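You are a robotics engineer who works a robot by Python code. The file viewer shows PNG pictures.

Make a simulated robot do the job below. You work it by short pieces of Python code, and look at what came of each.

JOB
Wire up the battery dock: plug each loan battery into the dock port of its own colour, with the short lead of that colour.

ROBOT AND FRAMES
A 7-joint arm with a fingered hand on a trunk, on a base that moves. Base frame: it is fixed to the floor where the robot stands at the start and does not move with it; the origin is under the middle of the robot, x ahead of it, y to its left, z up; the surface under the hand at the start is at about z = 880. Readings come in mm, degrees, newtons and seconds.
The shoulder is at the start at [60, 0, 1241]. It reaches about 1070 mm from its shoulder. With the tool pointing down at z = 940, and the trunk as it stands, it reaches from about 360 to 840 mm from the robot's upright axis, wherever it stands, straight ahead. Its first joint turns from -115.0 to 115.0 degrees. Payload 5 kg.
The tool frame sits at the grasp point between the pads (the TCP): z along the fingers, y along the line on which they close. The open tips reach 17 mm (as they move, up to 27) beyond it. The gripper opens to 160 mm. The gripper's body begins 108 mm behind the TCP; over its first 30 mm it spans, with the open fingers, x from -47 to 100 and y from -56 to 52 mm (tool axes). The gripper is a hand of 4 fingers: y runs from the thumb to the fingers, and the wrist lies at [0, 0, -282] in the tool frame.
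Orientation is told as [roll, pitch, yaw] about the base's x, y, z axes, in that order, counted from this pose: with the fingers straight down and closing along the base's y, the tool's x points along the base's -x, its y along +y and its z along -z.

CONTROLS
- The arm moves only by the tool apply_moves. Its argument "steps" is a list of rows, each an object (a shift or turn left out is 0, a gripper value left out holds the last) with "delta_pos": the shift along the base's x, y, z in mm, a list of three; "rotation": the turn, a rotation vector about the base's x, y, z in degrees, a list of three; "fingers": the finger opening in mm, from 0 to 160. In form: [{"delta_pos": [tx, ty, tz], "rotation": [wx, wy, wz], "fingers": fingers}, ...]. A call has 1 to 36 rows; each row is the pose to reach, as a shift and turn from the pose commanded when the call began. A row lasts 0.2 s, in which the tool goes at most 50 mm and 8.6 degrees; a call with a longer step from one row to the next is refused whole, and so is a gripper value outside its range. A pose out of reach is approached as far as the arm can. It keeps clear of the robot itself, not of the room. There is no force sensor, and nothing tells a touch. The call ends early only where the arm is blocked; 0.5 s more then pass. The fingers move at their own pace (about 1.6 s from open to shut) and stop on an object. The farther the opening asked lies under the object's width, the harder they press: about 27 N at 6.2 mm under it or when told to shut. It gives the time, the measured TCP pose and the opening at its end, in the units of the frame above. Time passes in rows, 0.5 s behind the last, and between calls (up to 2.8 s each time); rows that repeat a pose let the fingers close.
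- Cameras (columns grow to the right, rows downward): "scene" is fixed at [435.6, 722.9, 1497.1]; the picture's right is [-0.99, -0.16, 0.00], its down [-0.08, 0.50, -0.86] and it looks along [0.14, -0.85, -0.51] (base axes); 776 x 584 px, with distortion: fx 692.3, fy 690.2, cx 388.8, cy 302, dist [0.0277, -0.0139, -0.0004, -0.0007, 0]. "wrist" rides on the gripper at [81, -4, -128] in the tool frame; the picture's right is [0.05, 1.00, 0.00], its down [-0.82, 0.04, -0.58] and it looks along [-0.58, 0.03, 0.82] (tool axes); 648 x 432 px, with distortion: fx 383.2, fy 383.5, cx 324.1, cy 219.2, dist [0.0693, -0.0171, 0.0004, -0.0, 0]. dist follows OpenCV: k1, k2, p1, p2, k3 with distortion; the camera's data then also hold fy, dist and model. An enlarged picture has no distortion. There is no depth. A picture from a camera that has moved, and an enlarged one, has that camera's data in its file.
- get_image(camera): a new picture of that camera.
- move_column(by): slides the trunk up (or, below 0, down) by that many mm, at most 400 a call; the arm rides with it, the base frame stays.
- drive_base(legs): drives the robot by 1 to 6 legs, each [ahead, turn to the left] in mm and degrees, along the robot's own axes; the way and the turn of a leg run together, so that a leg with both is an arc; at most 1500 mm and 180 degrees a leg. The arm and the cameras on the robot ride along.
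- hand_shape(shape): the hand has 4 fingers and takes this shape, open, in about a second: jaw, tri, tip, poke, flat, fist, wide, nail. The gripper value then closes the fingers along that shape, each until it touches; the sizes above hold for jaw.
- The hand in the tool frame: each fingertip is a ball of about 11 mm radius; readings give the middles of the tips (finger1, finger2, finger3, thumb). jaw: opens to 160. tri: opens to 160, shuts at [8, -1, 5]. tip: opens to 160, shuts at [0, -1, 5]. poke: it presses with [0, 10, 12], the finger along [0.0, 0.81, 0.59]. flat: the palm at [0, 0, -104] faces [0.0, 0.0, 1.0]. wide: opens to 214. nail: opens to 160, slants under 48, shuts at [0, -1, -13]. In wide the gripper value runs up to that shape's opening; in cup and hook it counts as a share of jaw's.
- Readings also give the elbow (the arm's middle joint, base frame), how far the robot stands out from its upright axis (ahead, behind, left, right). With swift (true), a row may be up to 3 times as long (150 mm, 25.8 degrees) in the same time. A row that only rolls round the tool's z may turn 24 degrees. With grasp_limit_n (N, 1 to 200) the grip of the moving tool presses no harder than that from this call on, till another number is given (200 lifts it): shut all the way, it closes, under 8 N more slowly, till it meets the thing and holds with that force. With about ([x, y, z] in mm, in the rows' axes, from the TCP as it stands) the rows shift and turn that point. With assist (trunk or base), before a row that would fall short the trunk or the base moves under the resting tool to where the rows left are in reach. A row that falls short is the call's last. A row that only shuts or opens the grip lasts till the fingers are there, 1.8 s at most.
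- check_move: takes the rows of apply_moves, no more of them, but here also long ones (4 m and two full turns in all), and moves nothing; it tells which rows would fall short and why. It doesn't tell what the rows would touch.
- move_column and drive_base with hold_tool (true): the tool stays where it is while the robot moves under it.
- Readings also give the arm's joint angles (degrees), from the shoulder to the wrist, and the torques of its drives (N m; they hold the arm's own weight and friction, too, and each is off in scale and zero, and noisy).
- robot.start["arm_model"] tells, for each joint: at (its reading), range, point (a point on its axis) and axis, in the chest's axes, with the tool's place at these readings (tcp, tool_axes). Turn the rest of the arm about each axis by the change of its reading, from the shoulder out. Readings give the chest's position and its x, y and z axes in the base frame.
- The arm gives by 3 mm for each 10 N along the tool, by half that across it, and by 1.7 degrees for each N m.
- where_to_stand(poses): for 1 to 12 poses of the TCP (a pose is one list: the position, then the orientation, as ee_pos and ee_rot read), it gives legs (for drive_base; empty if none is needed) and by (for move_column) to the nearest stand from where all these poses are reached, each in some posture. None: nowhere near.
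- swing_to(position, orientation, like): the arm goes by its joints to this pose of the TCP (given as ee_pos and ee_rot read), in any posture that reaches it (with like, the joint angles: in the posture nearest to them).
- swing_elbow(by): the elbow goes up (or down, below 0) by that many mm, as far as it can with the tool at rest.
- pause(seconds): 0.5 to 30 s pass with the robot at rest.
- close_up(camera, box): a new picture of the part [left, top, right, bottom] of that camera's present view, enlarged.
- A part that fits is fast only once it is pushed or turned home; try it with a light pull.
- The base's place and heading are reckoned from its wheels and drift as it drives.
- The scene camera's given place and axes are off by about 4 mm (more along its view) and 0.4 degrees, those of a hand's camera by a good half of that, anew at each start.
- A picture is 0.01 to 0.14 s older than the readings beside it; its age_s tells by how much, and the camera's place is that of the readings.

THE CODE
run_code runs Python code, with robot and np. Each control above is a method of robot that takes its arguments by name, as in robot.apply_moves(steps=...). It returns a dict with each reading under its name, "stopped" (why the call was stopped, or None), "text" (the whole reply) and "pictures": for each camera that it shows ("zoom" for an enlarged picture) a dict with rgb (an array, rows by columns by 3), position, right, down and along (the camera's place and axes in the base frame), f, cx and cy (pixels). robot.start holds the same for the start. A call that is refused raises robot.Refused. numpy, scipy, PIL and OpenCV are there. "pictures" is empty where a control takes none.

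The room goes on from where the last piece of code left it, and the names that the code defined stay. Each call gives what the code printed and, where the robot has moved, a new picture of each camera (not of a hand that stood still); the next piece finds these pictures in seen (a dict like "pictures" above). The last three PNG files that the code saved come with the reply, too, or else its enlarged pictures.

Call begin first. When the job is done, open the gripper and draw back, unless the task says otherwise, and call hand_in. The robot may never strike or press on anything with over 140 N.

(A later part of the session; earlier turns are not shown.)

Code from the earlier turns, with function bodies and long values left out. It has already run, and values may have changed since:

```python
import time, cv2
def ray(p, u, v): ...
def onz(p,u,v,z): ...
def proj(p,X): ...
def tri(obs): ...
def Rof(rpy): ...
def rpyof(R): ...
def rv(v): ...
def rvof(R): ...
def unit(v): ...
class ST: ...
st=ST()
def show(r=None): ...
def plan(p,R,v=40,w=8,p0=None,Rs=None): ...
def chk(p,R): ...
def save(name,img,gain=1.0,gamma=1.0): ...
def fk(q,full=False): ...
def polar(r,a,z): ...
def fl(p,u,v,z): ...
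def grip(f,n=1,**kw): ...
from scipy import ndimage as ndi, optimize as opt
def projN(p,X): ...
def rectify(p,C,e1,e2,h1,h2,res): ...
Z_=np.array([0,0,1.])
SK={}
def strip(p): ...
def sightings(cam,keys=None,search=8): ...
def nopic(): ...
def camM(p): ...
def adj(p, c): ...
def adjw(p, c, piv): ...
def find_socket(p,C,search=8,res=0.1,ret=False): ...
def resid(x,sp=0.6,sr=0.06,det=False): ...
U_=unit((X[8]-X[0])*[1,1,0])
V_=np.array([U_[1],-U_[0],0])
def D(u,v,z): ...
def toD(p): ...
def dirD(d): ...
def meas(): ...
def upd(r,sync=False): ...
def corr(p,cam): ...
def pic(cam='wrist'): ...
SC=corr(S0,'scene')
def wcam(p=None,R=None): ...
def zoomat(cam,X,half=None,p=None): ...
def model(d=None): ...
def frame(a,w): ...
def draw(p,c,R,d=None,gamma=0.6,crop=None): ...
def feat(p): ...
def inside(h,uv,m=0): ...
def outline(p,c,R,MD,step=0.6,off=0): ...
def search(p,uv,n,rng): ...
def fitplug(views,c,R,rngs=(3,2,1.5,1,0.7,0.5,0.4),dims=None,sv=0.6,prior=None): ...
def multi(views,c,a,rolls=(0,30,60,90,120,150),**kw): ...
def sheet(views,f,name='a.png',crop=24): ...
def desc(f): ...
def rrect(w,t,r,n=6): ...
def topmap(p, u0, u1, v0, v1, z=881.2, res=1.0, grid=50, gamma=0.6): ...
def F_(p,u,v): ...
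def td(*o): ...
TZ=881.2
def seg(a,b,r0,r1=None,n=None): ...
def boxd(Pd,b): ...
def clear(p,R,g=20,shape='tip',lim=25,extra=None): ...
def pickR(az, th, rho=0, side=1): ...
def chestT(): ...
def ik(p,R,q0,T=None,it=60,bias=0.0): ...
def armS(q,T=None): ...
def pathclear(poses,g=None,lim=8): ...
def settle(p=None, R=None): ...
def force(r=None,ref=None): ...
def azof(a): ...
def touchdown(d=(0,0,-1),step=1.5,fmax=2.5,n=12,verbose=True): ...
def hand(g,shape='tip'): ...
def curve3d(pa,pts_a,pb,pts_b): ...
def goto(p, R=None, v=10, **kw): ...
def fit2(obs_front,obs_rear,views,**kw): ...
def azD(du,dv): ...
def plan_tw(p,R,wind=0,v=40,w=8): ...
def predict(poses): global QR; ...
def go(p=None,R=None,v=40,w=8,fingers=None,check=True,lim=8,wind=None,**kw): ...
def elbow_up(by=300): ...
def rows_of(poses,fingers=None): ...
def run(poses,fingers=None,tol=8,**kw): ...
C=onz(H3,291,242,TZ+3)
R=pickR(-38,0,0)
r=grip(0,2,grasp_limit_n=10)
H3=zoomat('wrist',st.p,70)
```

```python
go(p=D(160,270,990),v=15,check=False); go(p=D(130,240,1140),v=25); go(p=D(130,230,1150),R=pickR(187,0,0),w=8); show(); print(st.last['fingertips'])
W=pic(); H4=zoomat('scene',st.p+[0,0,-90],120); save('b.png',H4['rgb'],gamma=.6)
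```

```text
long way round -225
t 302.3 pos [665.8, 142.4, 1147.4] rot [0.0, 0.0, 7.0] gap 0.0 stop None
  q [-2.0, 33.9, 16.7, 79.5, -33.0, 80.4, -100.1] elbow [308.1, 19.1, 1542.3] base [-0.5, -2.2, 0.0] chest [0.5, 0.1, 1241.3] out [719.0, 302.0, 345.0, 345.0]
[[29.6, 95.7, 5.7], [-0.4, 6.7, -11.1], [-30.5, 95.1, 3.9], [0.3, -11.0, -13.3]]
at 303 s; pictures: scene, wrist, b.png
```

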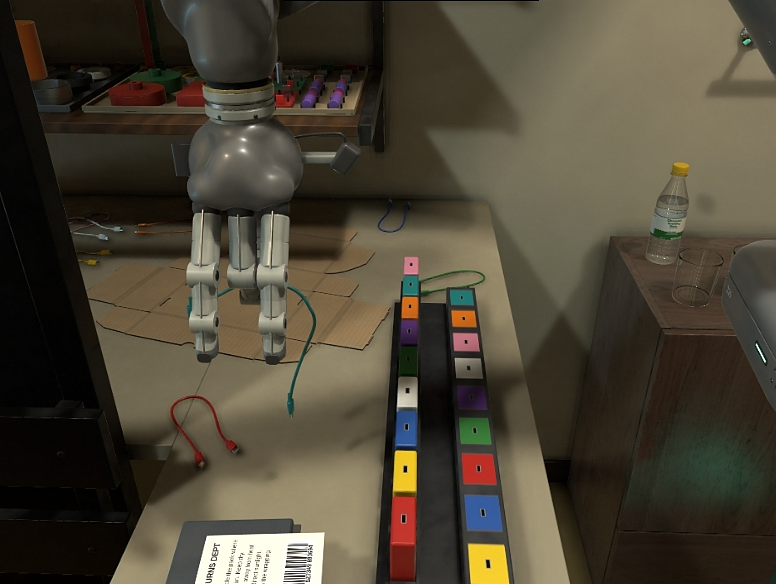

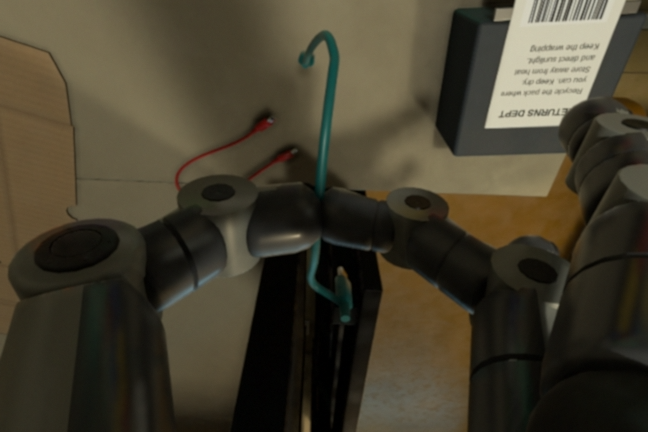

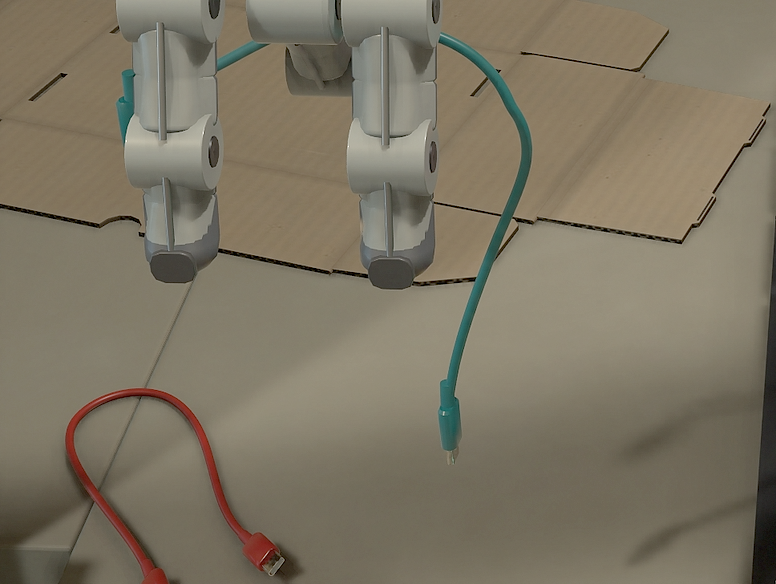

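```python
upd(robot.pause(seconds=3))
H3=corr(robot.close_up(camera='wrist',box=[280,245,400,325])['pictures']['zoom'],'wrist'); save('a.png',H3['rgb'],gamma=.45)
go(R=pickR(160,0,0)); upd(robot.pause(seconds=2)); H4=zoomat('scene',st.p+[0,0,-60],120); save('b.png',H4['rgb'],gamma=.6); W=pic()
```

```text
at 310 s; pictures: scene, wrist, a.png, b.png
```

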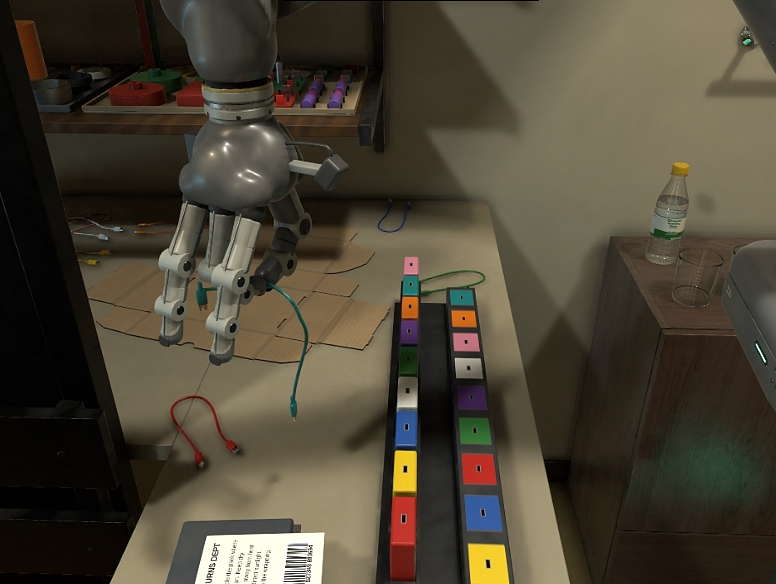

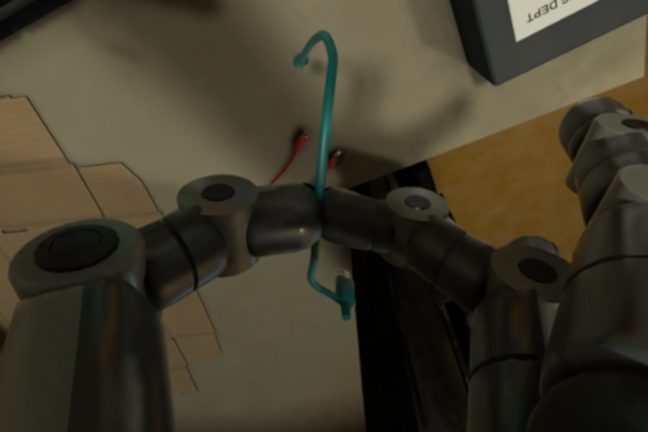

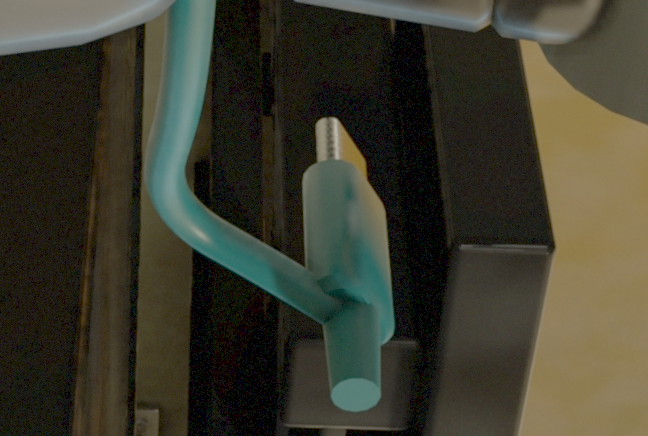

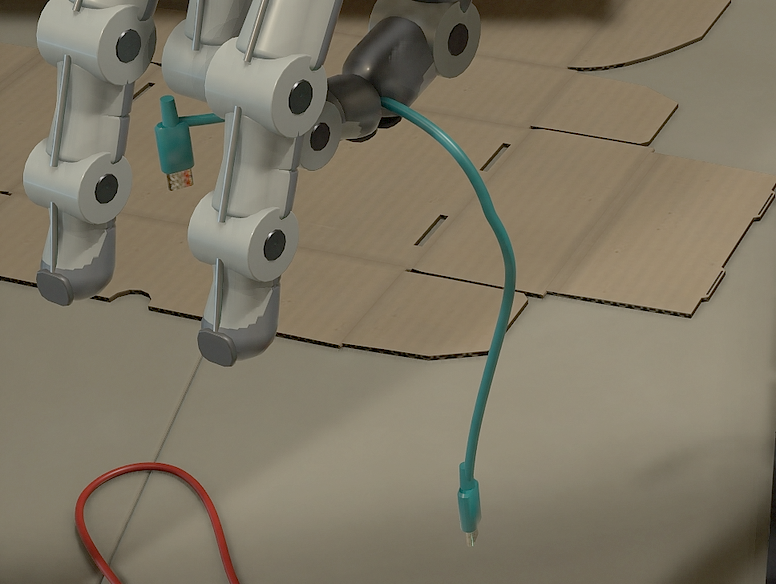

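```python
def wfix(maxn=4,near=None,excl=(),verbose=True):
    # true place of the wrist camera from socket sightings: returns the shift to add to it
    P=wcam(); cand=[]
    for k,X in SK.items():
        if k in excl or k in USED or np.dot(X-P['position'],P['along'])<60: continue
        u,v=proj(P,X); d=X-P['position']
        if not(20<u<628 and 14<v<418) or -unit(d)[2]<0.3: continue
        if occl(P['position'],X[None]+np.array([[0,0,0],7*U_,-7*U_,4*V_,-4*V_]),margin=2).any(): continue
        Pd=toD(P['position'])
        if k[0]=='P' and Pd[1]>70 and 921+(Pd[2]-921)*66/Pd[1]<985: continue
        cand.append((np.linalg.norm(d),k))
    cand.sort(); obs=[]
    for _,k in cand[:maxn+3]:
        z=zoomat('wrist',SK[k]); uv,s,Xs=find_socket(z,SK[k],5)
        if s>2.8: obs.append((k,z,uv))
        if len(obs)>=maxn: break
    if not obs: print('wfix: no socket'); return np.zeros(3),0
    pm=meas()[0]
    def fn(x):
        r=[(projN(adjw(z,x,pm),SK[k])[0]-uv)/0.4 for k,z,uv in obs]
        return np.r_[np.concatenate(r),x[:3]/1.0,x[3:]/0.06]
    s=opt.least_squares(fn,np.zeros(6),loss='cauchy',f_scale=4)
    if verbose: print('wfix',[o[0] for o in obs],s.x,'res',np.abs(s.fun[:-6]).max().round(1))
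    return s.x,len(obs)
USED=set()
def handS():
    pm,Rm=meas(); H=hand(st.last['finger_gap'],st.last['shape']); S=np.vstack([H[k] for k in ('thumb','finger','outer')]); return np.c_[pm+S[:,:3]@Rm.T,S[:,3]]
def occl(o,X,S=None,margin=0.5):
    S=handS() if S is None else S; d=X-o; L=np.linalg.norm(d,axis=1); d=d/L[:,None]; c=S[:,:3]-o; t=np.clip(d@c.T,0,L[:,None])
    dist=np.linalg.norm(c[None]-t[...,None]*d[:,None],axis=2); return (dist<S[:,3]+margin).any(1)
def withocc(p,S=None,margin=0.5):
    S=handS() if S is None else S; p['occ']=lambda X,o=p['position']: occl(o,X,S,margin) if len(X) else np.zeros(0,bool); return p
def totool(f):
    pm,Rm=meas(); return Rm.T@(f['c']-pm),Rm.T@f['R']
n0,e=tri([(W,345,300),(H4,172,122)]); print(n0,e)
Vw=zoomat('wrist',n0-[0,0,10]); Vs=zoomat('scene',n0-[0,0,10])
res=multi([Vw,Vs],n0-[0,0,16.7],[0,0,-1.]); f=res[0]; [print(desc(r)) for r in res[:3]]; sheet([Vw,Vs],f)
print(totool(f), 'w az',azof(f['R'][:,0]))
```

```text
[ 733.99  133.89 1141.8 ] [0.45, 0.45]
c [ 736.01  131.96 1123.52] D [ 109.93  300.04 1123.52] az -117.8 el -89.9 roll -69.7 score 0.48
c [ 736.08  131.89 1123.45] D [ 109.85  300.1  1123.45] az -113.5 el -89.9 roll -65.5 score 0.48
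c [ 736.15  131.8  1123.38] D [ 109.75  300.16 1123.38] az -81.5 el -89.8 roll -34.2 score 0.47
(array([-69.81,  12.85,  25.23]), array([[-0.47, -0.88,  0.  ],
       [ 0.88, -0.47,  0.  ],
       [-0.  ,  0.  ,  1.  ]])) w az 41.87956817193754
at 310 s; pictures: a.png
```

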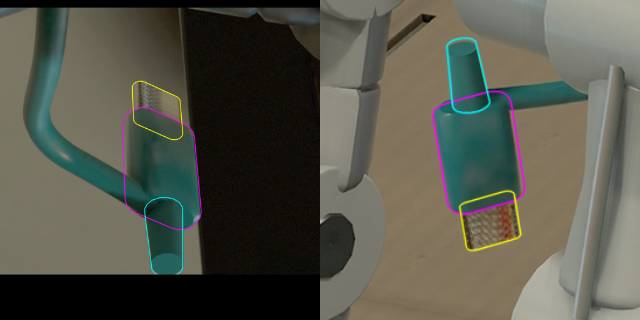

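```python
def dangle(n0,show=False):
    Vw=withocc(zoomat('wrist',n0-[0,0,10])); Vs=withocc(zoomat('scene',n0-[0,0,10]))
    res=multi([Vw,Vs],n0-[0,0,16.7],[0,0,-1.],rolls=(0,45,90,135),rngs=(2.5,1.5,1,.6,.4)); f=res[0]
    return f,[Vw,Vs]
ims=[]
for i in range(3):
    upd(robot.pause(seconds=2)); f,V=dangle(n0); print(st.last['clock'],desc(f),'w az',round(azof(f['R'][:,0])%180,1)); ims.append(draw(V[0],f['c'],f['R'],crop=24))
nt=meas()[1].T@(n0-meas()[0])
go(R=pickR(140,0,0),w=4); n0=meas()[0]+meas()[1]@nt
for i in range(3):
    f,V=dangle(n0); print(st.last['clock'],desc(f),'w az',round(azof(f['R'][:,0])%180,1)); ims.append(draw(V[0],f['c'],f['R'],crop=24)); upd(robot.pause(seconds=2))
save('a.png',np.vstack([np.hstack(ims[:3]),np.hstack(ims[3:])]))
```

```text
311.7 c [ 736.31  131.62 1123.3 ] D [ 109.56  300.3  1123.3 ] az -83.0 el -89.8 roll -35.9 score 0.51 w az 42.9
313.7 c [ 736.01  131.96 1123.69] D [ 109.93  300.03 1123.69] az -40.8 el -89.5 roll 4.2 score 0.44 w az 44.9
315.7 c [ 736.26  131.66 1123.39] D [ 109.59  300.25 1123.39] az -68.8 el -89.7 roll -23.1 score 0.49 w az 44.4
317.1 c [ 728.32  108.82 1123.75] D [  87.91  289.56 1123.75] az -158.2 el -89.3 roll 72.7 score 0.56 w az 39.2
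319.6 c [ 728.16  108.23 1123.94] D [  87.35  289.33 1123.94] az -136.6 el -89.0 roll -86.0 score 0.57 w az 39.3
321.6 c [ 728.22  108.15 1123.91] D [  87.26  289.37 1123.91] az -138.7 el -89.0 roll -88.1 score 0.56 w az 39.4
at 324 s; pictures: scene, wrist, a.png
```

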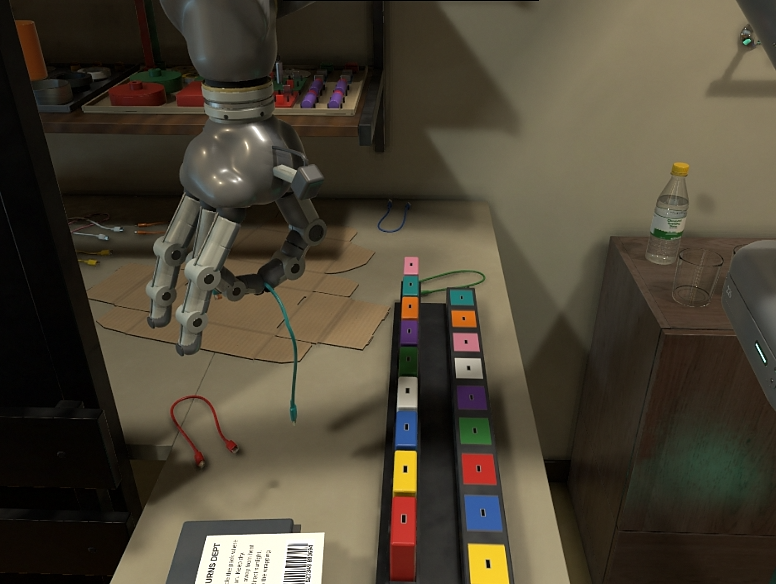

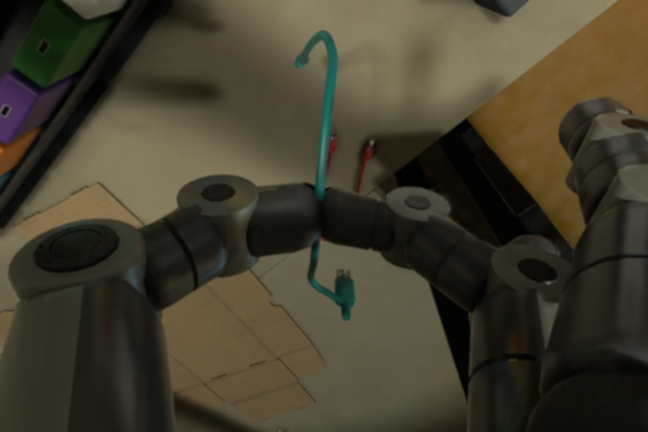

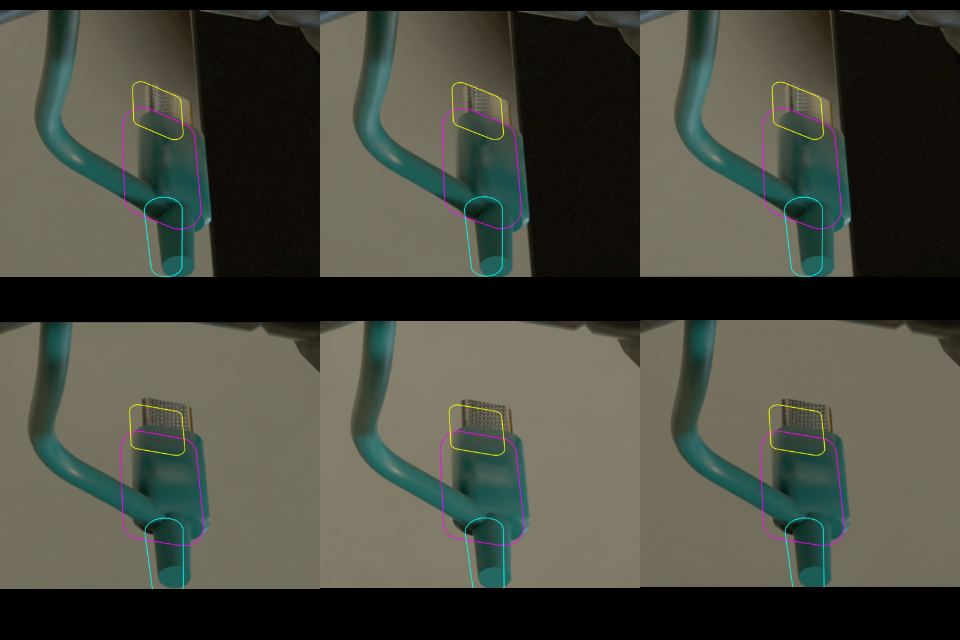

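```python
def neck_to(n,R=None,v=25,**kw):
    R=st.R if R is None else R
    return goto(np.array(n)-R@NT,R,v=v,**kw)
def wD(f): return (np.degrees(np.arctan2(f['R'][:,0]@V_,f['R'][:,0]@U_))+90)%180-90
NT=meas()[1].T@(f['c']+[0,0,16.7]-meas()[0]); print(NT)
R=pickR(187,0,6)
neck_to(D(0,200,1190),R); neck_to(D(-198,55,1190)); neck_to(D(-198,55,1040)); neck_to(D(-198,58,993),v=12)
f,V=dangle(meas()[0]+meas()[1]@NT); print(desc(f),wD(f),f['offs']); sheet(V,f,'a.png')
```

```text
[-70.48  13.01   8.89]
c [ 533.74 -205.38  977.9 ] D [-199.95   57.79  977.9 ] az 47.5 el -86.6 roll -88.0 score 0.22 51.51943737637396 [[-0.27  0.1  -0.2 ]
 [ 0.07 -0.03  0.05]]
at 334 s; pictures: scene, wrist, a.png
```

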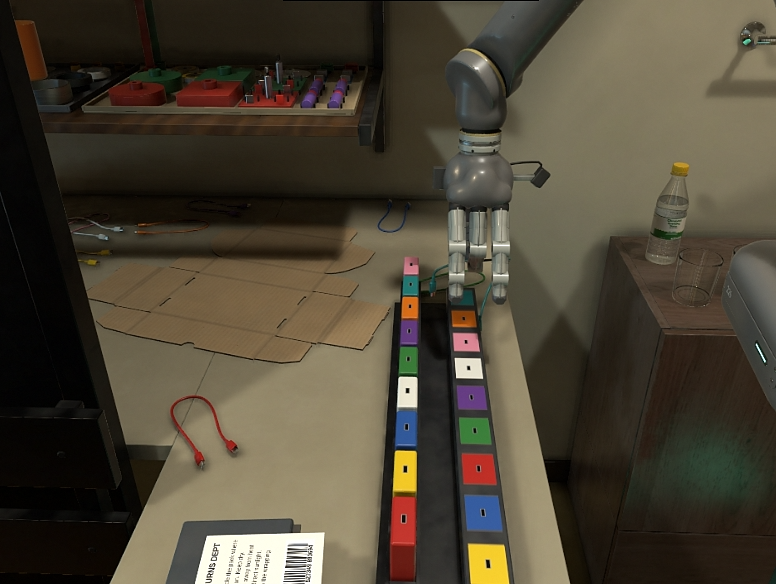

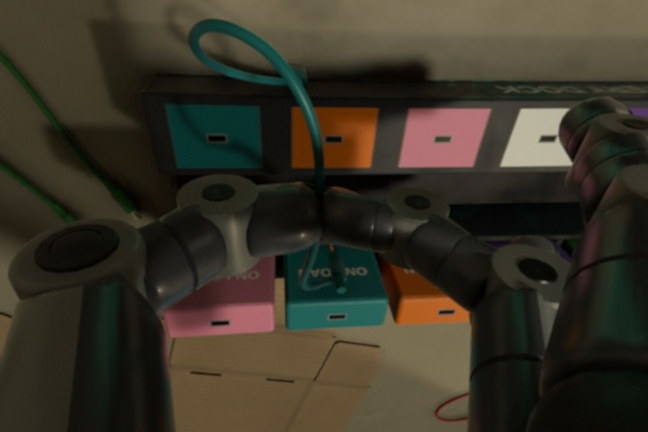

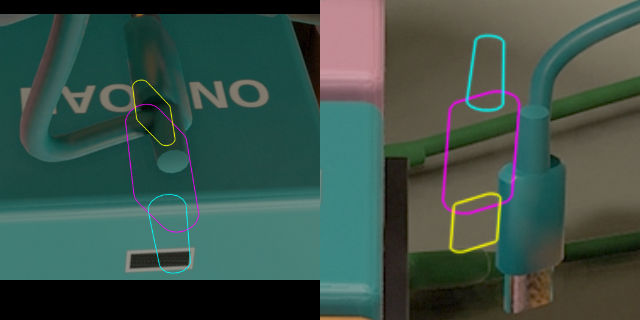

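```python
def edgemaps(p,k):
    key=('E',round(k,3))
    if key not in p:
        F=cv2.resize(feat(p),None,fx=k,fy=k,interpolation=cv2.INTER_AREA); gx=cv2.Sobel(F,-1,1,0)/4; gy=cv2.Sobel(F,-1,0,1)/4; E=[]
        for b in range(8):
            t=np.pi*b/8; g=np.linalg.norm(gx*np.cos(t)+gy*np.sin(t),axis=2); g2=np.linalg.norm(-gx*np.sin(t)+gy*np.cos(t),axis=2)
            e=np.clip(g-0.8*g2,0,None); E.append(cv2.GaussianBlur((e/(e+0.12)).astype(np.float32),(0,0),0.9))
        p[key]=E
    return p[key]
def scoremap(p,c,R,ppm=2.5):
    occ=p.pop('occ',None); q=dict(p); H,W=p['rgb'].shape[:2]; u0=projN(p,c)[0]
    q['cx']=p['cx']+W/2-u0[0]; q['cy']=p['cy']+H/2-u0[1]
    ol,sc=outline(q,c,R,model(),step=0.5)
    if occ is not None: p['occ']=occ
    k=p.setdefault('k',min(1,ppm/sc)); E=edgemaps(p,k); h,w=E[0].shape; S=np.zeros((h,w),np.float32); pad=int(34*ppm); tot=0
    EP=[np.pad(e,pad,constant_values=0.1) for e in E]
    for j,(i0,i1,f,uv,n) in enumerate(ol):
        d=np.round((uv-[W/2,H/2])*k).astype(int).clip(-pad,pad); b=np.round(np.arctan2(n[:,1],n[:,0])/(np.pi/8)).astype(int)%8; wt=(1,1,0.6)[j]
        for (dx,dy),bb in zip(d,b): S+=wt*EP[bb][pad+dy:pad+dy+h,pad+dx:pad+dx+w]; tot+=wt
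    return S/tot,k
def coarse(views,c,Rs,rng=(25,25,25),step=0.8,top=3):
    g=np.stack(np.meshgrid(*[np.arange(-r,r+1e-6,step) for r in rng],indexing='ij'),-1).reshape(-1,3)+c; UV=[projN(p,g) for p in views]; out=[]
    for R in Rs:
        tot=0
        for p,uv in zip(views,UV):
            S,k=scoremap(p,c,R)
            if p['cam']=='wrist' and len(views)>1: S=0.5*(S+cv2.dilate(S,np.ones((7,7),np.uint8)))
            tot=tot+ndi.map_coordinates(S,[(uv[:,1]+.5)*k-.5,(uv[:,0]+.5)*k-.5],order=1,cval=0)
        j=np.argmax(tot); out.append((tot[j]/len(views),g[j],R))
    out.sort(key=lambda t:-t[0]); return out[:top]
def vertR(wd): return frame([0,0,-1.],U_*np.cos(np.radians(wd))+V_*np.sin(np.radians(wd)))
def dangle(n0,rng=20,fix=True,rolls=range(0,180,20),plumb=1.5,nfix=3,half=None):
    c=n0-[0,0,16.7]; Vw=zoomat('wrist',c+[0,0,5],half); Vs=zoomat('scene',c+[0,0,5])
    if fix:
        x,n=wfix(nfix,verbose=False)
        if n: Vw=adjw(Vw,x,meas()[0]); Vw['sv']=0.2 if n>1 else 0.4; st.fix=x[:3]
    V=[withocc(Vw),withocc(Vs)]
    cs=coarse(V,c,[vertR(a) for a in rolls],(rng,)*3,step=0.8 if rng>10 else 0.5)
    pr=lambda cc,RR: np.degrees(RR[:2,2])/plumb*3
    res=sorted([fitplug(V,cc,R,rngs=(1.5,1,.7,.5,.4),prior=pr) for s,cc,R in cs],key=lambda f:-f['score'])
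    f=res[0]; f['neck']=f['c']-16.7*f['R'][:,2]; f['tip']=f['c']+7*f['R'][:,2]; return f,V
def ddesc(f): return f"tip D {toD(f['tip'])} lean(u,v) {np.degrees(dirD(f['R'][:,2])[:2])} w {wD(f):.1f} score {f['score']:.2f} offs {np.abs(f['offs']).max():.2f}"
t0=time.time(); f,V=dangle(D(-198,48,980),half=70); print(ddesc(f),st.fix,time.time()-t0); sheet(V,f,'a.png')
NT=meas()[1].T@(f['neck']-meas()[0]); print(NT)
```

```text
tip D [-199.83   49.91  960.36] lean(u,v) [-0.24 -0.13] w 57.1 score 0.42 offs 0.10 [ 0.47 -0.16  0.49] 8.082485914230347
[-60.35  11.78  18.36]
at 334 s; pictures: a.png
```

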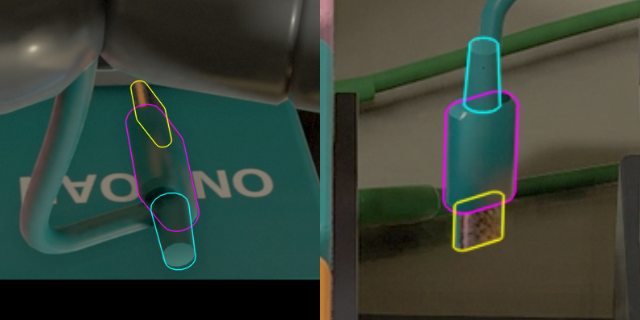

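```python
neck_to(D(-198,55,990),v=8); p0=st.p.copy()
run(plan(p0+V_*24,st.R,v=4)); H4=zoomat('scene',D(-198,70,985)); save('b.png',H4['rgb'],gamma=.6)
run(plan(p0,st.R,v=3))
f,V=dangle(meas()[0]+meas()[1]@NT,rng=10); print(ddesc(f),st.fix); sheet(V,f,'a.png')
NT=meas()[1].T@(f['neck']-meas()[0]); print(NT)
```

```text
tip D [-196.52   54.24  968.08] lean(u,v) [-0.48 -0.4 ] w -79.0 score 0.44 offs 0.09 [-0.48 -0.2  -1.28]
[-60.19  12.84  15.45]
at 340 s; pictures: scene, wrist, b.png, a.png
```

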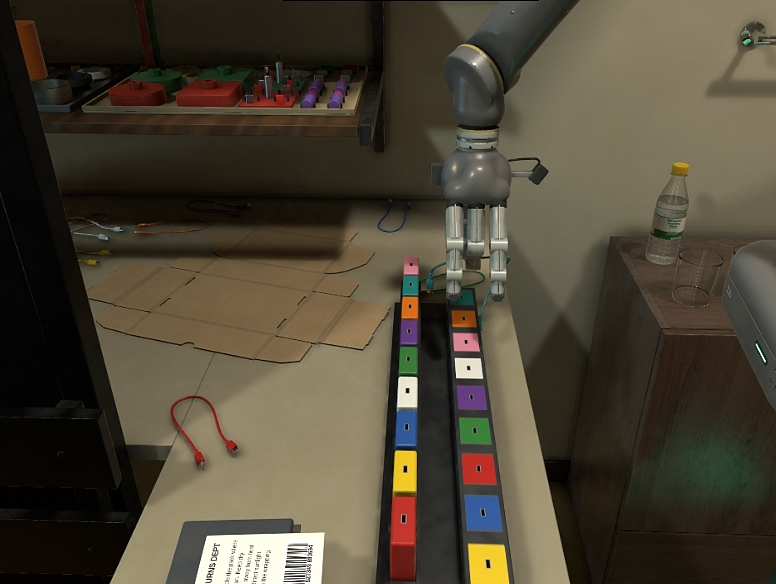

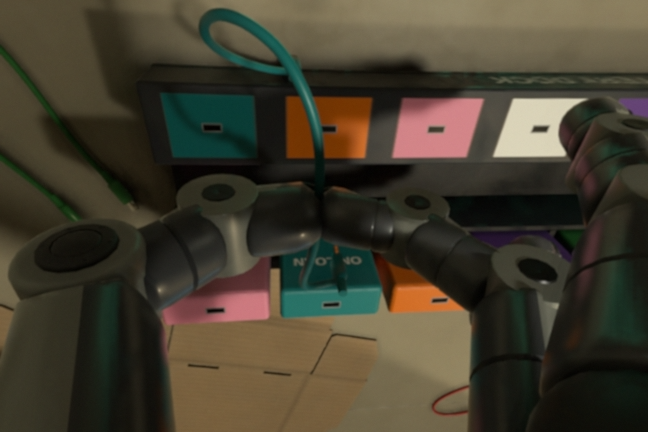

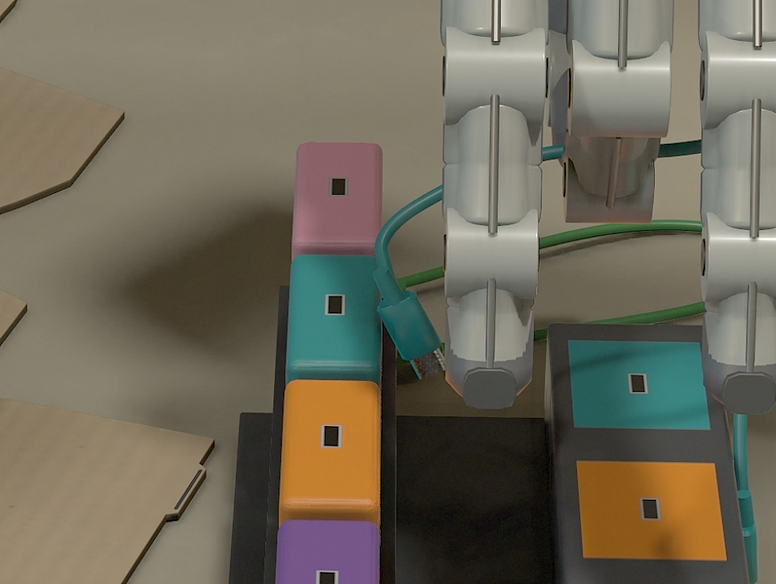

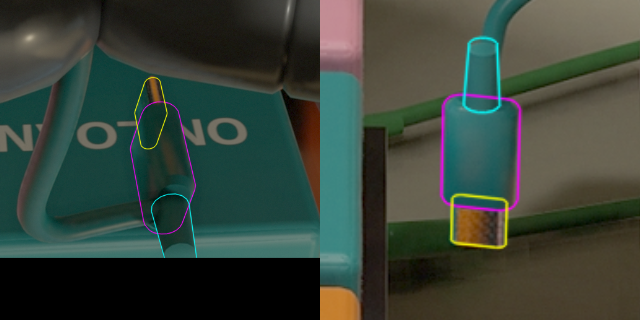

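```python
p0=st.p.copy()
P=plan(p0+V_*22,st.R,v=5); P+=plan(p0+V_*22+U_*16,st.R,v=3,p0=P[-1][0]); run(P)
H4=zoomat('scene',D(-198,70,985)); save('b.png',H4['rgb'],gamma=.6)
run(plan(p0+U_*16,st.R,v=3))
f,V=dangle(meas()[0]+meas()[1]@NT,rng=10); print(ddesc(f),st.fix); sheet(V,f,'a.png')
NT=meas()[1].T@(f['neck']-meas()[0]); print(NT)
```

```text
tip D [-170.19   55.25  972.67] lean(u,v) [-0.29  0.08] w 86.4 score 0.41 offs 0.23 [0.07 0.28 0.22]
[-60.84  23.57  12.62]
at 344 s; pictures: scene, wrist, b.png, a.png
```

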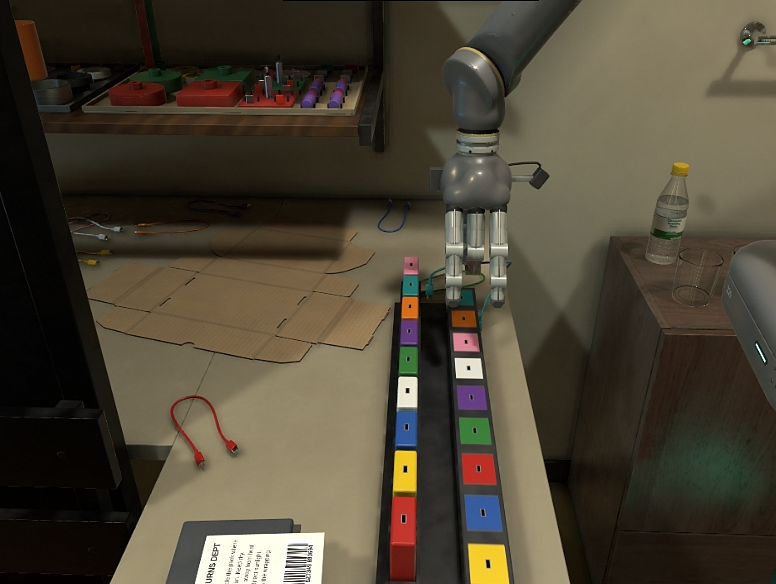

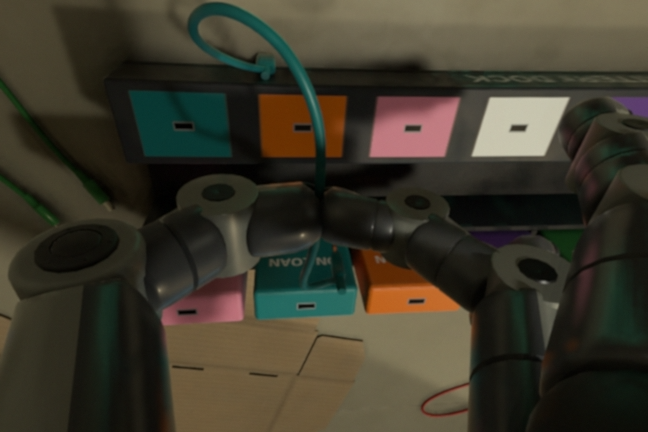

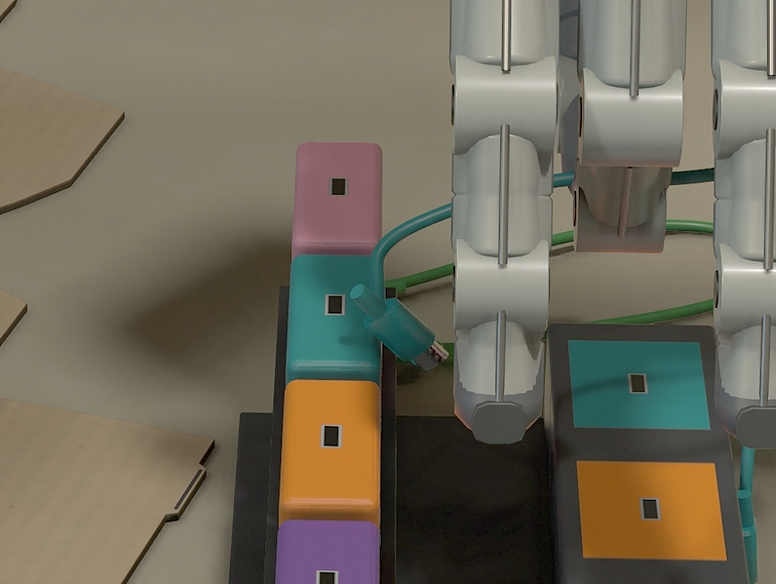

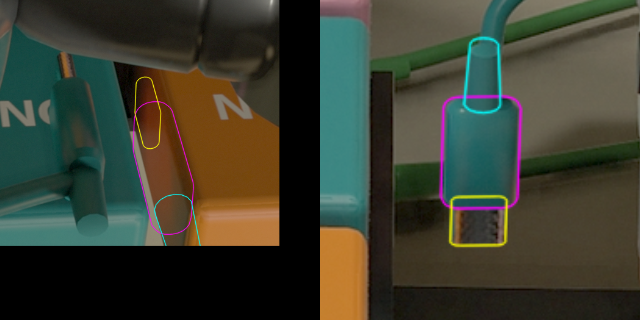

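```python
def chroma(rgb):
    a=np.asarray(rgb,np.float32)+2; a=a/a.sum(-1,keepdims=True); return a
REF={}
for k in SK:
    if k[0]=='B':
        uv=projN(SC,SK[k]+U_*15)[0]; REF[k[1:]]=chroma(SC['rgb'][int(uv[1])-1:int(uv[1])+2,int(uv[0])-1:int(uv[0])+2].reshape(-1,3).mean(0))
print({k:v.round(2).tolist() for k,v in REF.items()})
st.col='teal'
def colmap(p,k):
    key=('C',st.col,round(k,3))
    if key not in p:
        im=cv2.resize(p['rgb'],None,fx=k,fy=k,interpolation=cv2.INTER_AREA); c=chroma(im); g=np.array([.37,.35,.28],np.float32); r=REF[st.col].astype(np.float32)-g; c=c-g
        if st.col=='white':
            l=np.log(im.astype(np.float32).mean(2)+4); m=np.exp(-0.5*(np.linalg.norm(c-r*1.3,axis=2)/0.05)**2)
        else:
            n=np.linalg.norm(c,axis=2)+1e-6; cs=(c@r)/n/np.linalg.norm(r); m=np.clip((cs-0.75)/0.2,0,1)*np.clip(n/np.linalg.norm(r)/0.4,0,1)
        p[key]=m.astype(np.float32)
    return p[key]
_scoremap=scoremap
def scoremap(p,c,R,ppm=2.5):
    S,k=_scoremap(p,c,R,ppm); C=colmap(p,k); u0=projN(p,c)[0]
    pts=np.array([[x,0,z] for x in(-3,0,3) for z in(-3,-6,-9,-12,-15)]); d=np.round((projN(p,c+pts@R.T)-u0)*k).astype(int); pad=int(34*ppm); d=d.clip(-pad,pad); CP=np.pad(C,pad,constant_values=.5); h,w=S.shape
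    return S+0.2*sum(CP[pad+dy:pad+dy+h,pad+dx:pad+dx+w] for dx,dy in d)/len(d),k
def coarse(views,c,Rs,rng=(25,25,25),step=0.8,top=3):
    g=np.stack(np.meshgrid(*[np.arange(-r,r+1e-6,step) for r in rng],indexing='ij'),-1).reshape(-1,3); pen=0.05*((g/np.array(rng))**2).sum(1); g=g+c; UV=[projN(p,g) for p in views]; out=[]
    for R in Rs:
        tot=0
        for p,uv in zip(views,UV):
            S,k=scoremap(p,c,R)
            if p['cam']=='wrist' and len(views)>1 and p.get('sv',1)>0.5: S=0.5*(S+cv2.dilate(S,np.ones((7,7),np.uint8)))
            tot=tot+ndi.map_coordinates(S,[(uv[:,1]+.5)*k-.5,(uv[:,0]+.5)*k-.5],order=1,cval=0)
        tot=tot/len(views)-pen; j=np.argmax(tot); out.append((tot[j],g[j],R))
    out.sort(key=lambda t:-t[0]); return out[:top]
def look(rng=8,name='a.png',**kw):
    global NT
    f,V=dangle(meas()[0]+meas()[1]@NT,rng=rng,**kw); NT=meas()[1].T@(f['neck']-st.fix-meas()[0]); print(ddesc(f),'fix',st.fix,'NT',NT)
    if name: sheet(V,f,name)
    st.f=f; st.V=V; return f
NT=np.array([-60.2,12.8,15.5])
neck_to(D(-231,10,975),pickR(187,0,8),v=15); neck_to(D(-235,5,952),v=10,lim=2)
f=look()
```

```text
{'pink': [0.46000000834465027, 0.25999999046325684, 0.2800000011920929], 'teal': [0.14000000059604645, 0.4399999976158142, 0.41999998688697815], 'orange': [0.6100000143051147, 0.3100000023841858, 0.07999999821186066], 'purple': [0.3499999940395355, 0.20999999344348907, 0.4399999976158142], 'green': [0.25, 0.5199999809265137, 0.23999999463558197], 'white': [0.3499999940395355, 0.3400000035762787, 0.3100000023841858], 'blue': [0.17000000178813934, 0.30000001192092896, 0.5199999809265137], 'yellow': [0.5, 0.41999998688697815, 0.07999999821186066], 'red': [0.6600000262260437, 0.1899999976158142, 0.1599999964237213]}
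tip D [-234.96    8.5   929.22] lean(u,v) [ 0.11 -0.12] w 73.0 score 0.56 offs 0.11 fix [-0.27  0.04 -0.48] NT [-62.48  11.11  12.96]
at 348 s; pictures: scene, wrist, a.png
```

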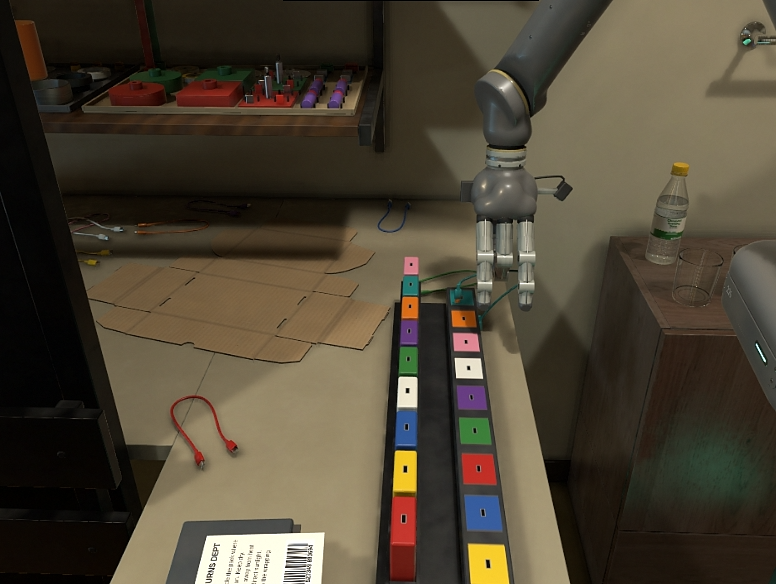

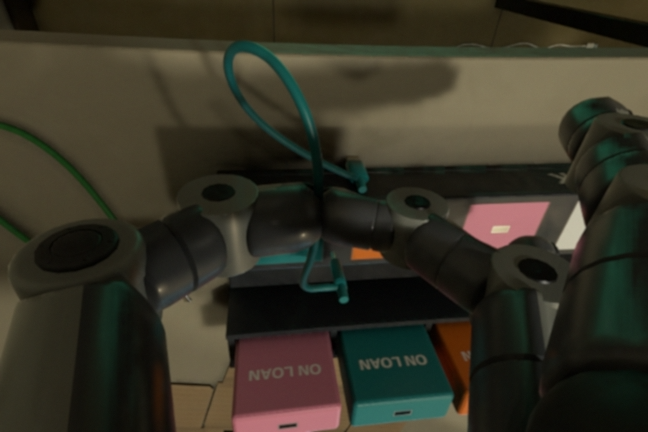

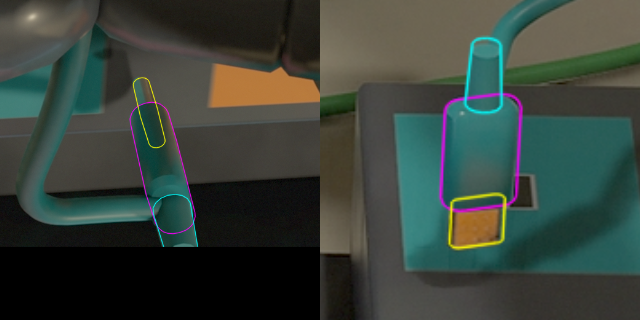

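```python
def pivot(f,zs,alpha=62,dirn=None,press=1.0):
    w=wD(f); a1=dirn if dirn is not None else -90; a0=a1+w
    base=st.p+np.array([0,0,zs-f['tip'][2]-press])   # hand place with the tip just down
    def pos(al,a): 
        d=U_*np.cos(np.radians(a))+V_*np.sin(np.radians(a)); return base+23.7*(np.sin(np.radians(al))*d*1.1+(np.cos(np.radians(al))-1)*Z_)
    P=plan(base+[0,0,2],st.R,v=5)
    P+=[(pos(al,a0),st.R) for al in np.linspace(8,alpha,7)]
    P+=[(pos(alpha,a),st.R) for a in np.linspace(a0,a1,int(abs(w)/8)+2)]+[(pos(alpha,a1),st.R)]*2
    run(P); z=zoomat('scene',f['tip']); save('b.png',z['rgb'],gamma=.6)
    P=[(pos(al,a1),st.R) for al in np.linspace(alpha,0,8)]+[(base+[0,0,k],st.R) for k in (3,6,9)]
    run(P)
pivot(f,921.2); f=look()
```

```text
tip D [-235.22    8.61  925.59] lean(u,v) [-0.42 -0.1 ] w 46.9 score 0.52 offs 0.25 fix [ 0.43 -0.42  0.43] NT [-62.74  11.46  15.93]
at 355 s; pictures: scene, wrist, b.png, a.png
```

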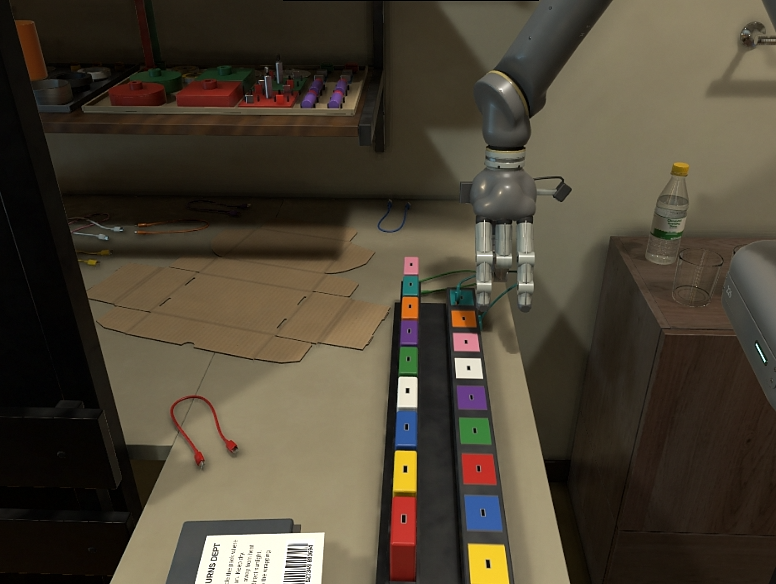

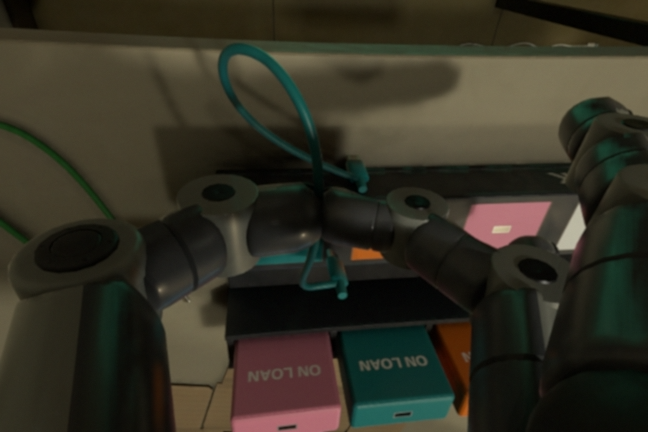

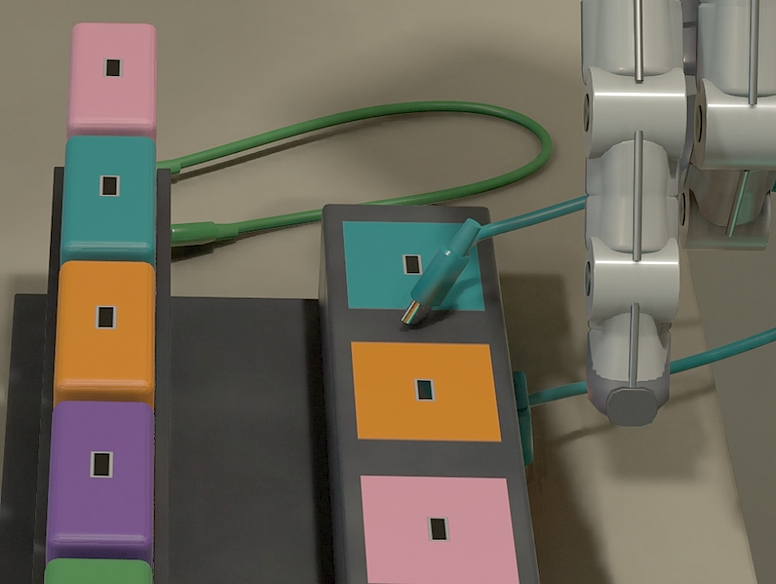

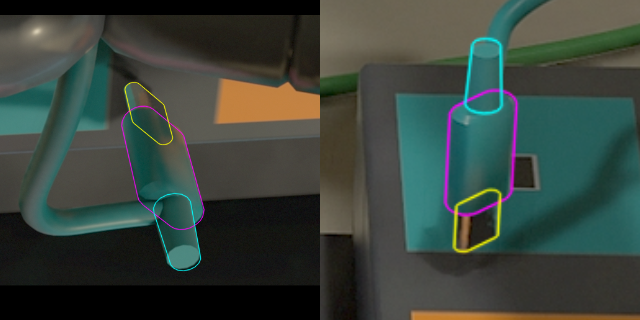

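```python
def dragalign(f,start,zs,a1=-90,L1=20,L2=26):
    w=wD(f); a0=a1+w
    dv=lambda a: U_*np.cos(np.radians(a))+V_*np.sin(np.radians(a))
    off=st.p-f['neck']; n=D(start[0],start[1],zs+28); pts=[n]
    n=n-[0,0,4]; pts.append(n)
    for al in np.linspace(12,78,6): pts.append(n+23.7*(np.sin(np.radians(al))*dv(a0)+(np.cos(np.radians(al))-1)*Z_))
    n=pts[-1]
    for a in list(np.linspace(a0,a1-0.35*w,4))+[a1-0.2*w,a1]: n=n+dv(a)*L2/6; pts.append(n)
    P=plan(pts[0]+off,st.R,v=10)+[(q+off,st.R) for q in pts[1:]]; run(P)
    z=zoomat('scene',n); save('b.png',z['rgb'],gamma=.6)
    tip=n-23.7*np.sin(np.radians(78))*dv(a1)-[0,0,23.7*np.cos(np.radians(78))]
    pts=[tip+23.7*(np.sin(np.radians(al))*dv(a1)+np.cos(np.radians(al))*Z_)+dv(a1)*k*.6 for k,al in enumerate(np.linspace(68,10,6))]; pts+=[pts[-1]+[0,0,4],pts[-1]+[0,0,9]]
    run([(q+off,st.R) for q in pts])
dragalign(f,(-250,18),921.2); f=look()
```

```text
tip D [-229.41   -3.98  933.42] lean(u,v) [ 0.06 -0.59] w 22.6 score 0.54 offs 0.53 fix [-0.39  1.21  0.16] NT [-65.29  12.03  13.19]
at 361 s; pictures: scene, wrist, b.png, a.png
```

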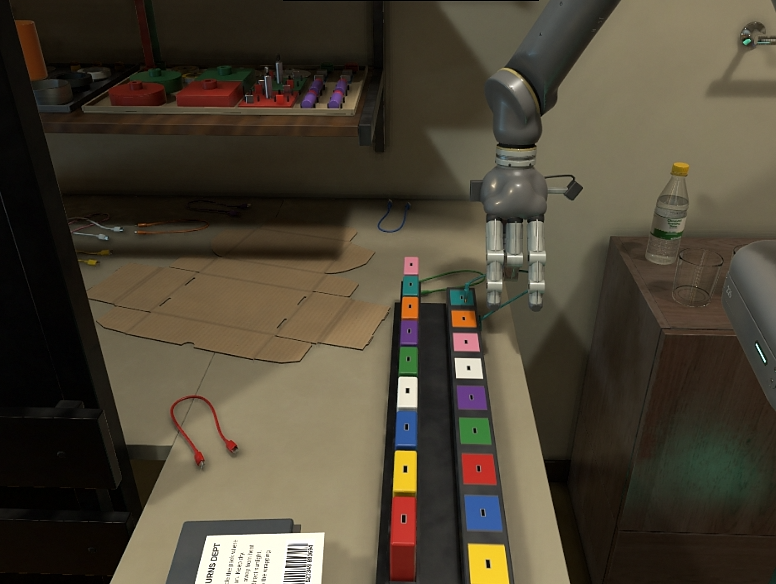

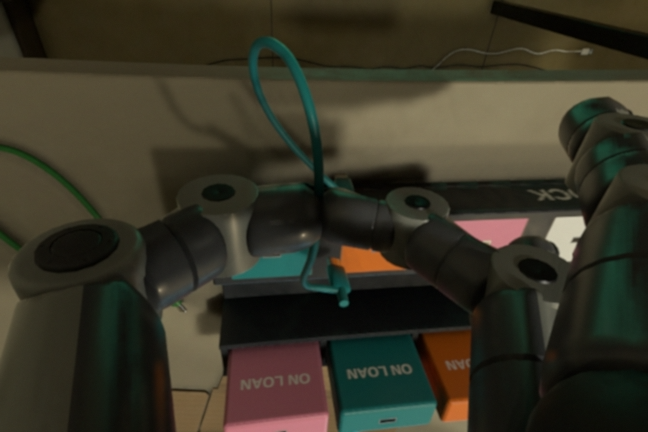

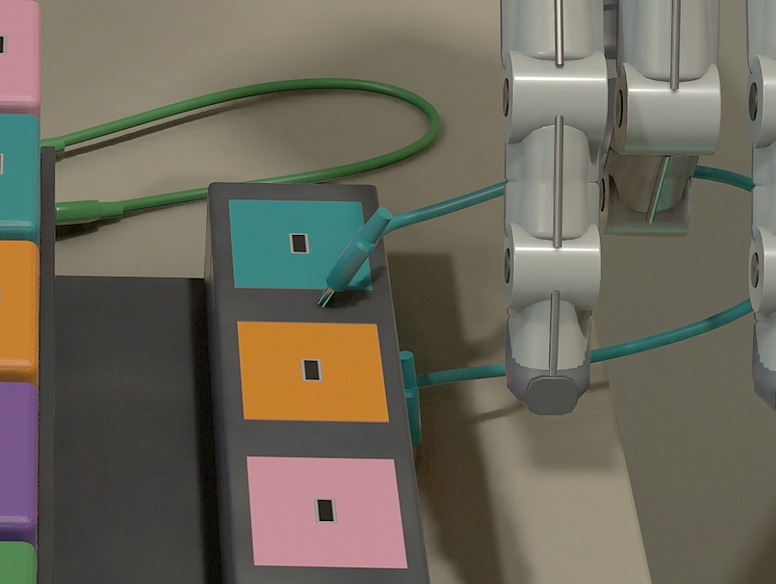

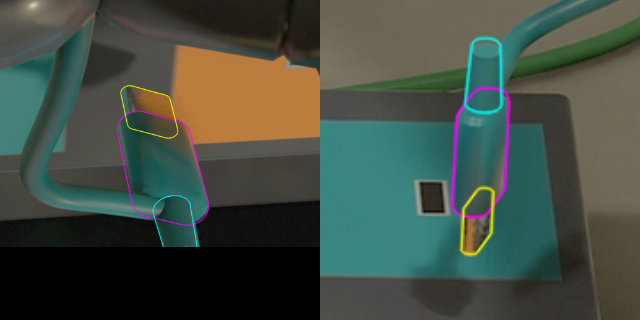

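```python
def dragalign(f,start,zs,a1=-90,L2=22,over=0.4,deep=8,snap=True):
    w=wD(f); a0=a1+w; a2=a1-over*w
    dv=lambda a: U_*np.cos(np.radians(a))+V_*np.sin(np.radians(a))
    off=st.p-f['neck']; n=D(start[0],start[1],zs+28); pts=[n]
    n=n-[0,0,4]; pts.append(n)
    for al in np.linspace(12,78,6): pts.append(n+23.7*(np.sin(np.radians(al))*dv((a0+a2)/2)+(np.cos(np.radians(al))-1)*Z_)-Z_*deep*al/78)
    n=pts[-1]
    for a in [a2]*5: n=n+dv(a)*L2/5; pts.append(n)
    P=plan(pts[0]+off,st.R,v=10)+[(q+off,st.R) for q in pts[1:]]
    wc=pathclear(P,lim=1)
    if wc: raise RuntimeError(str(wc))
    run(P)
    if snap: z=zoomat('scene',n); save('b.png',z['rgb'],gamma=.6)
    pts=[n+Z_*k for k in np.linspace(5,28+deep,6)]
    run([(q+off,st.R) for q in pts])
dragalign(f,(-231,20),921.2); f=look()
```

```text
tip D [-233.07  -20.44  934.49] lean(u,v) [0.35 0.52] w -19.1 score 0.53 offs 0.13 fix [-0.41  0.25 -0.31] NT [-68.47  10.16   7.63]
at 367 s; pictures: scene, wrist, b.png, a.png
```

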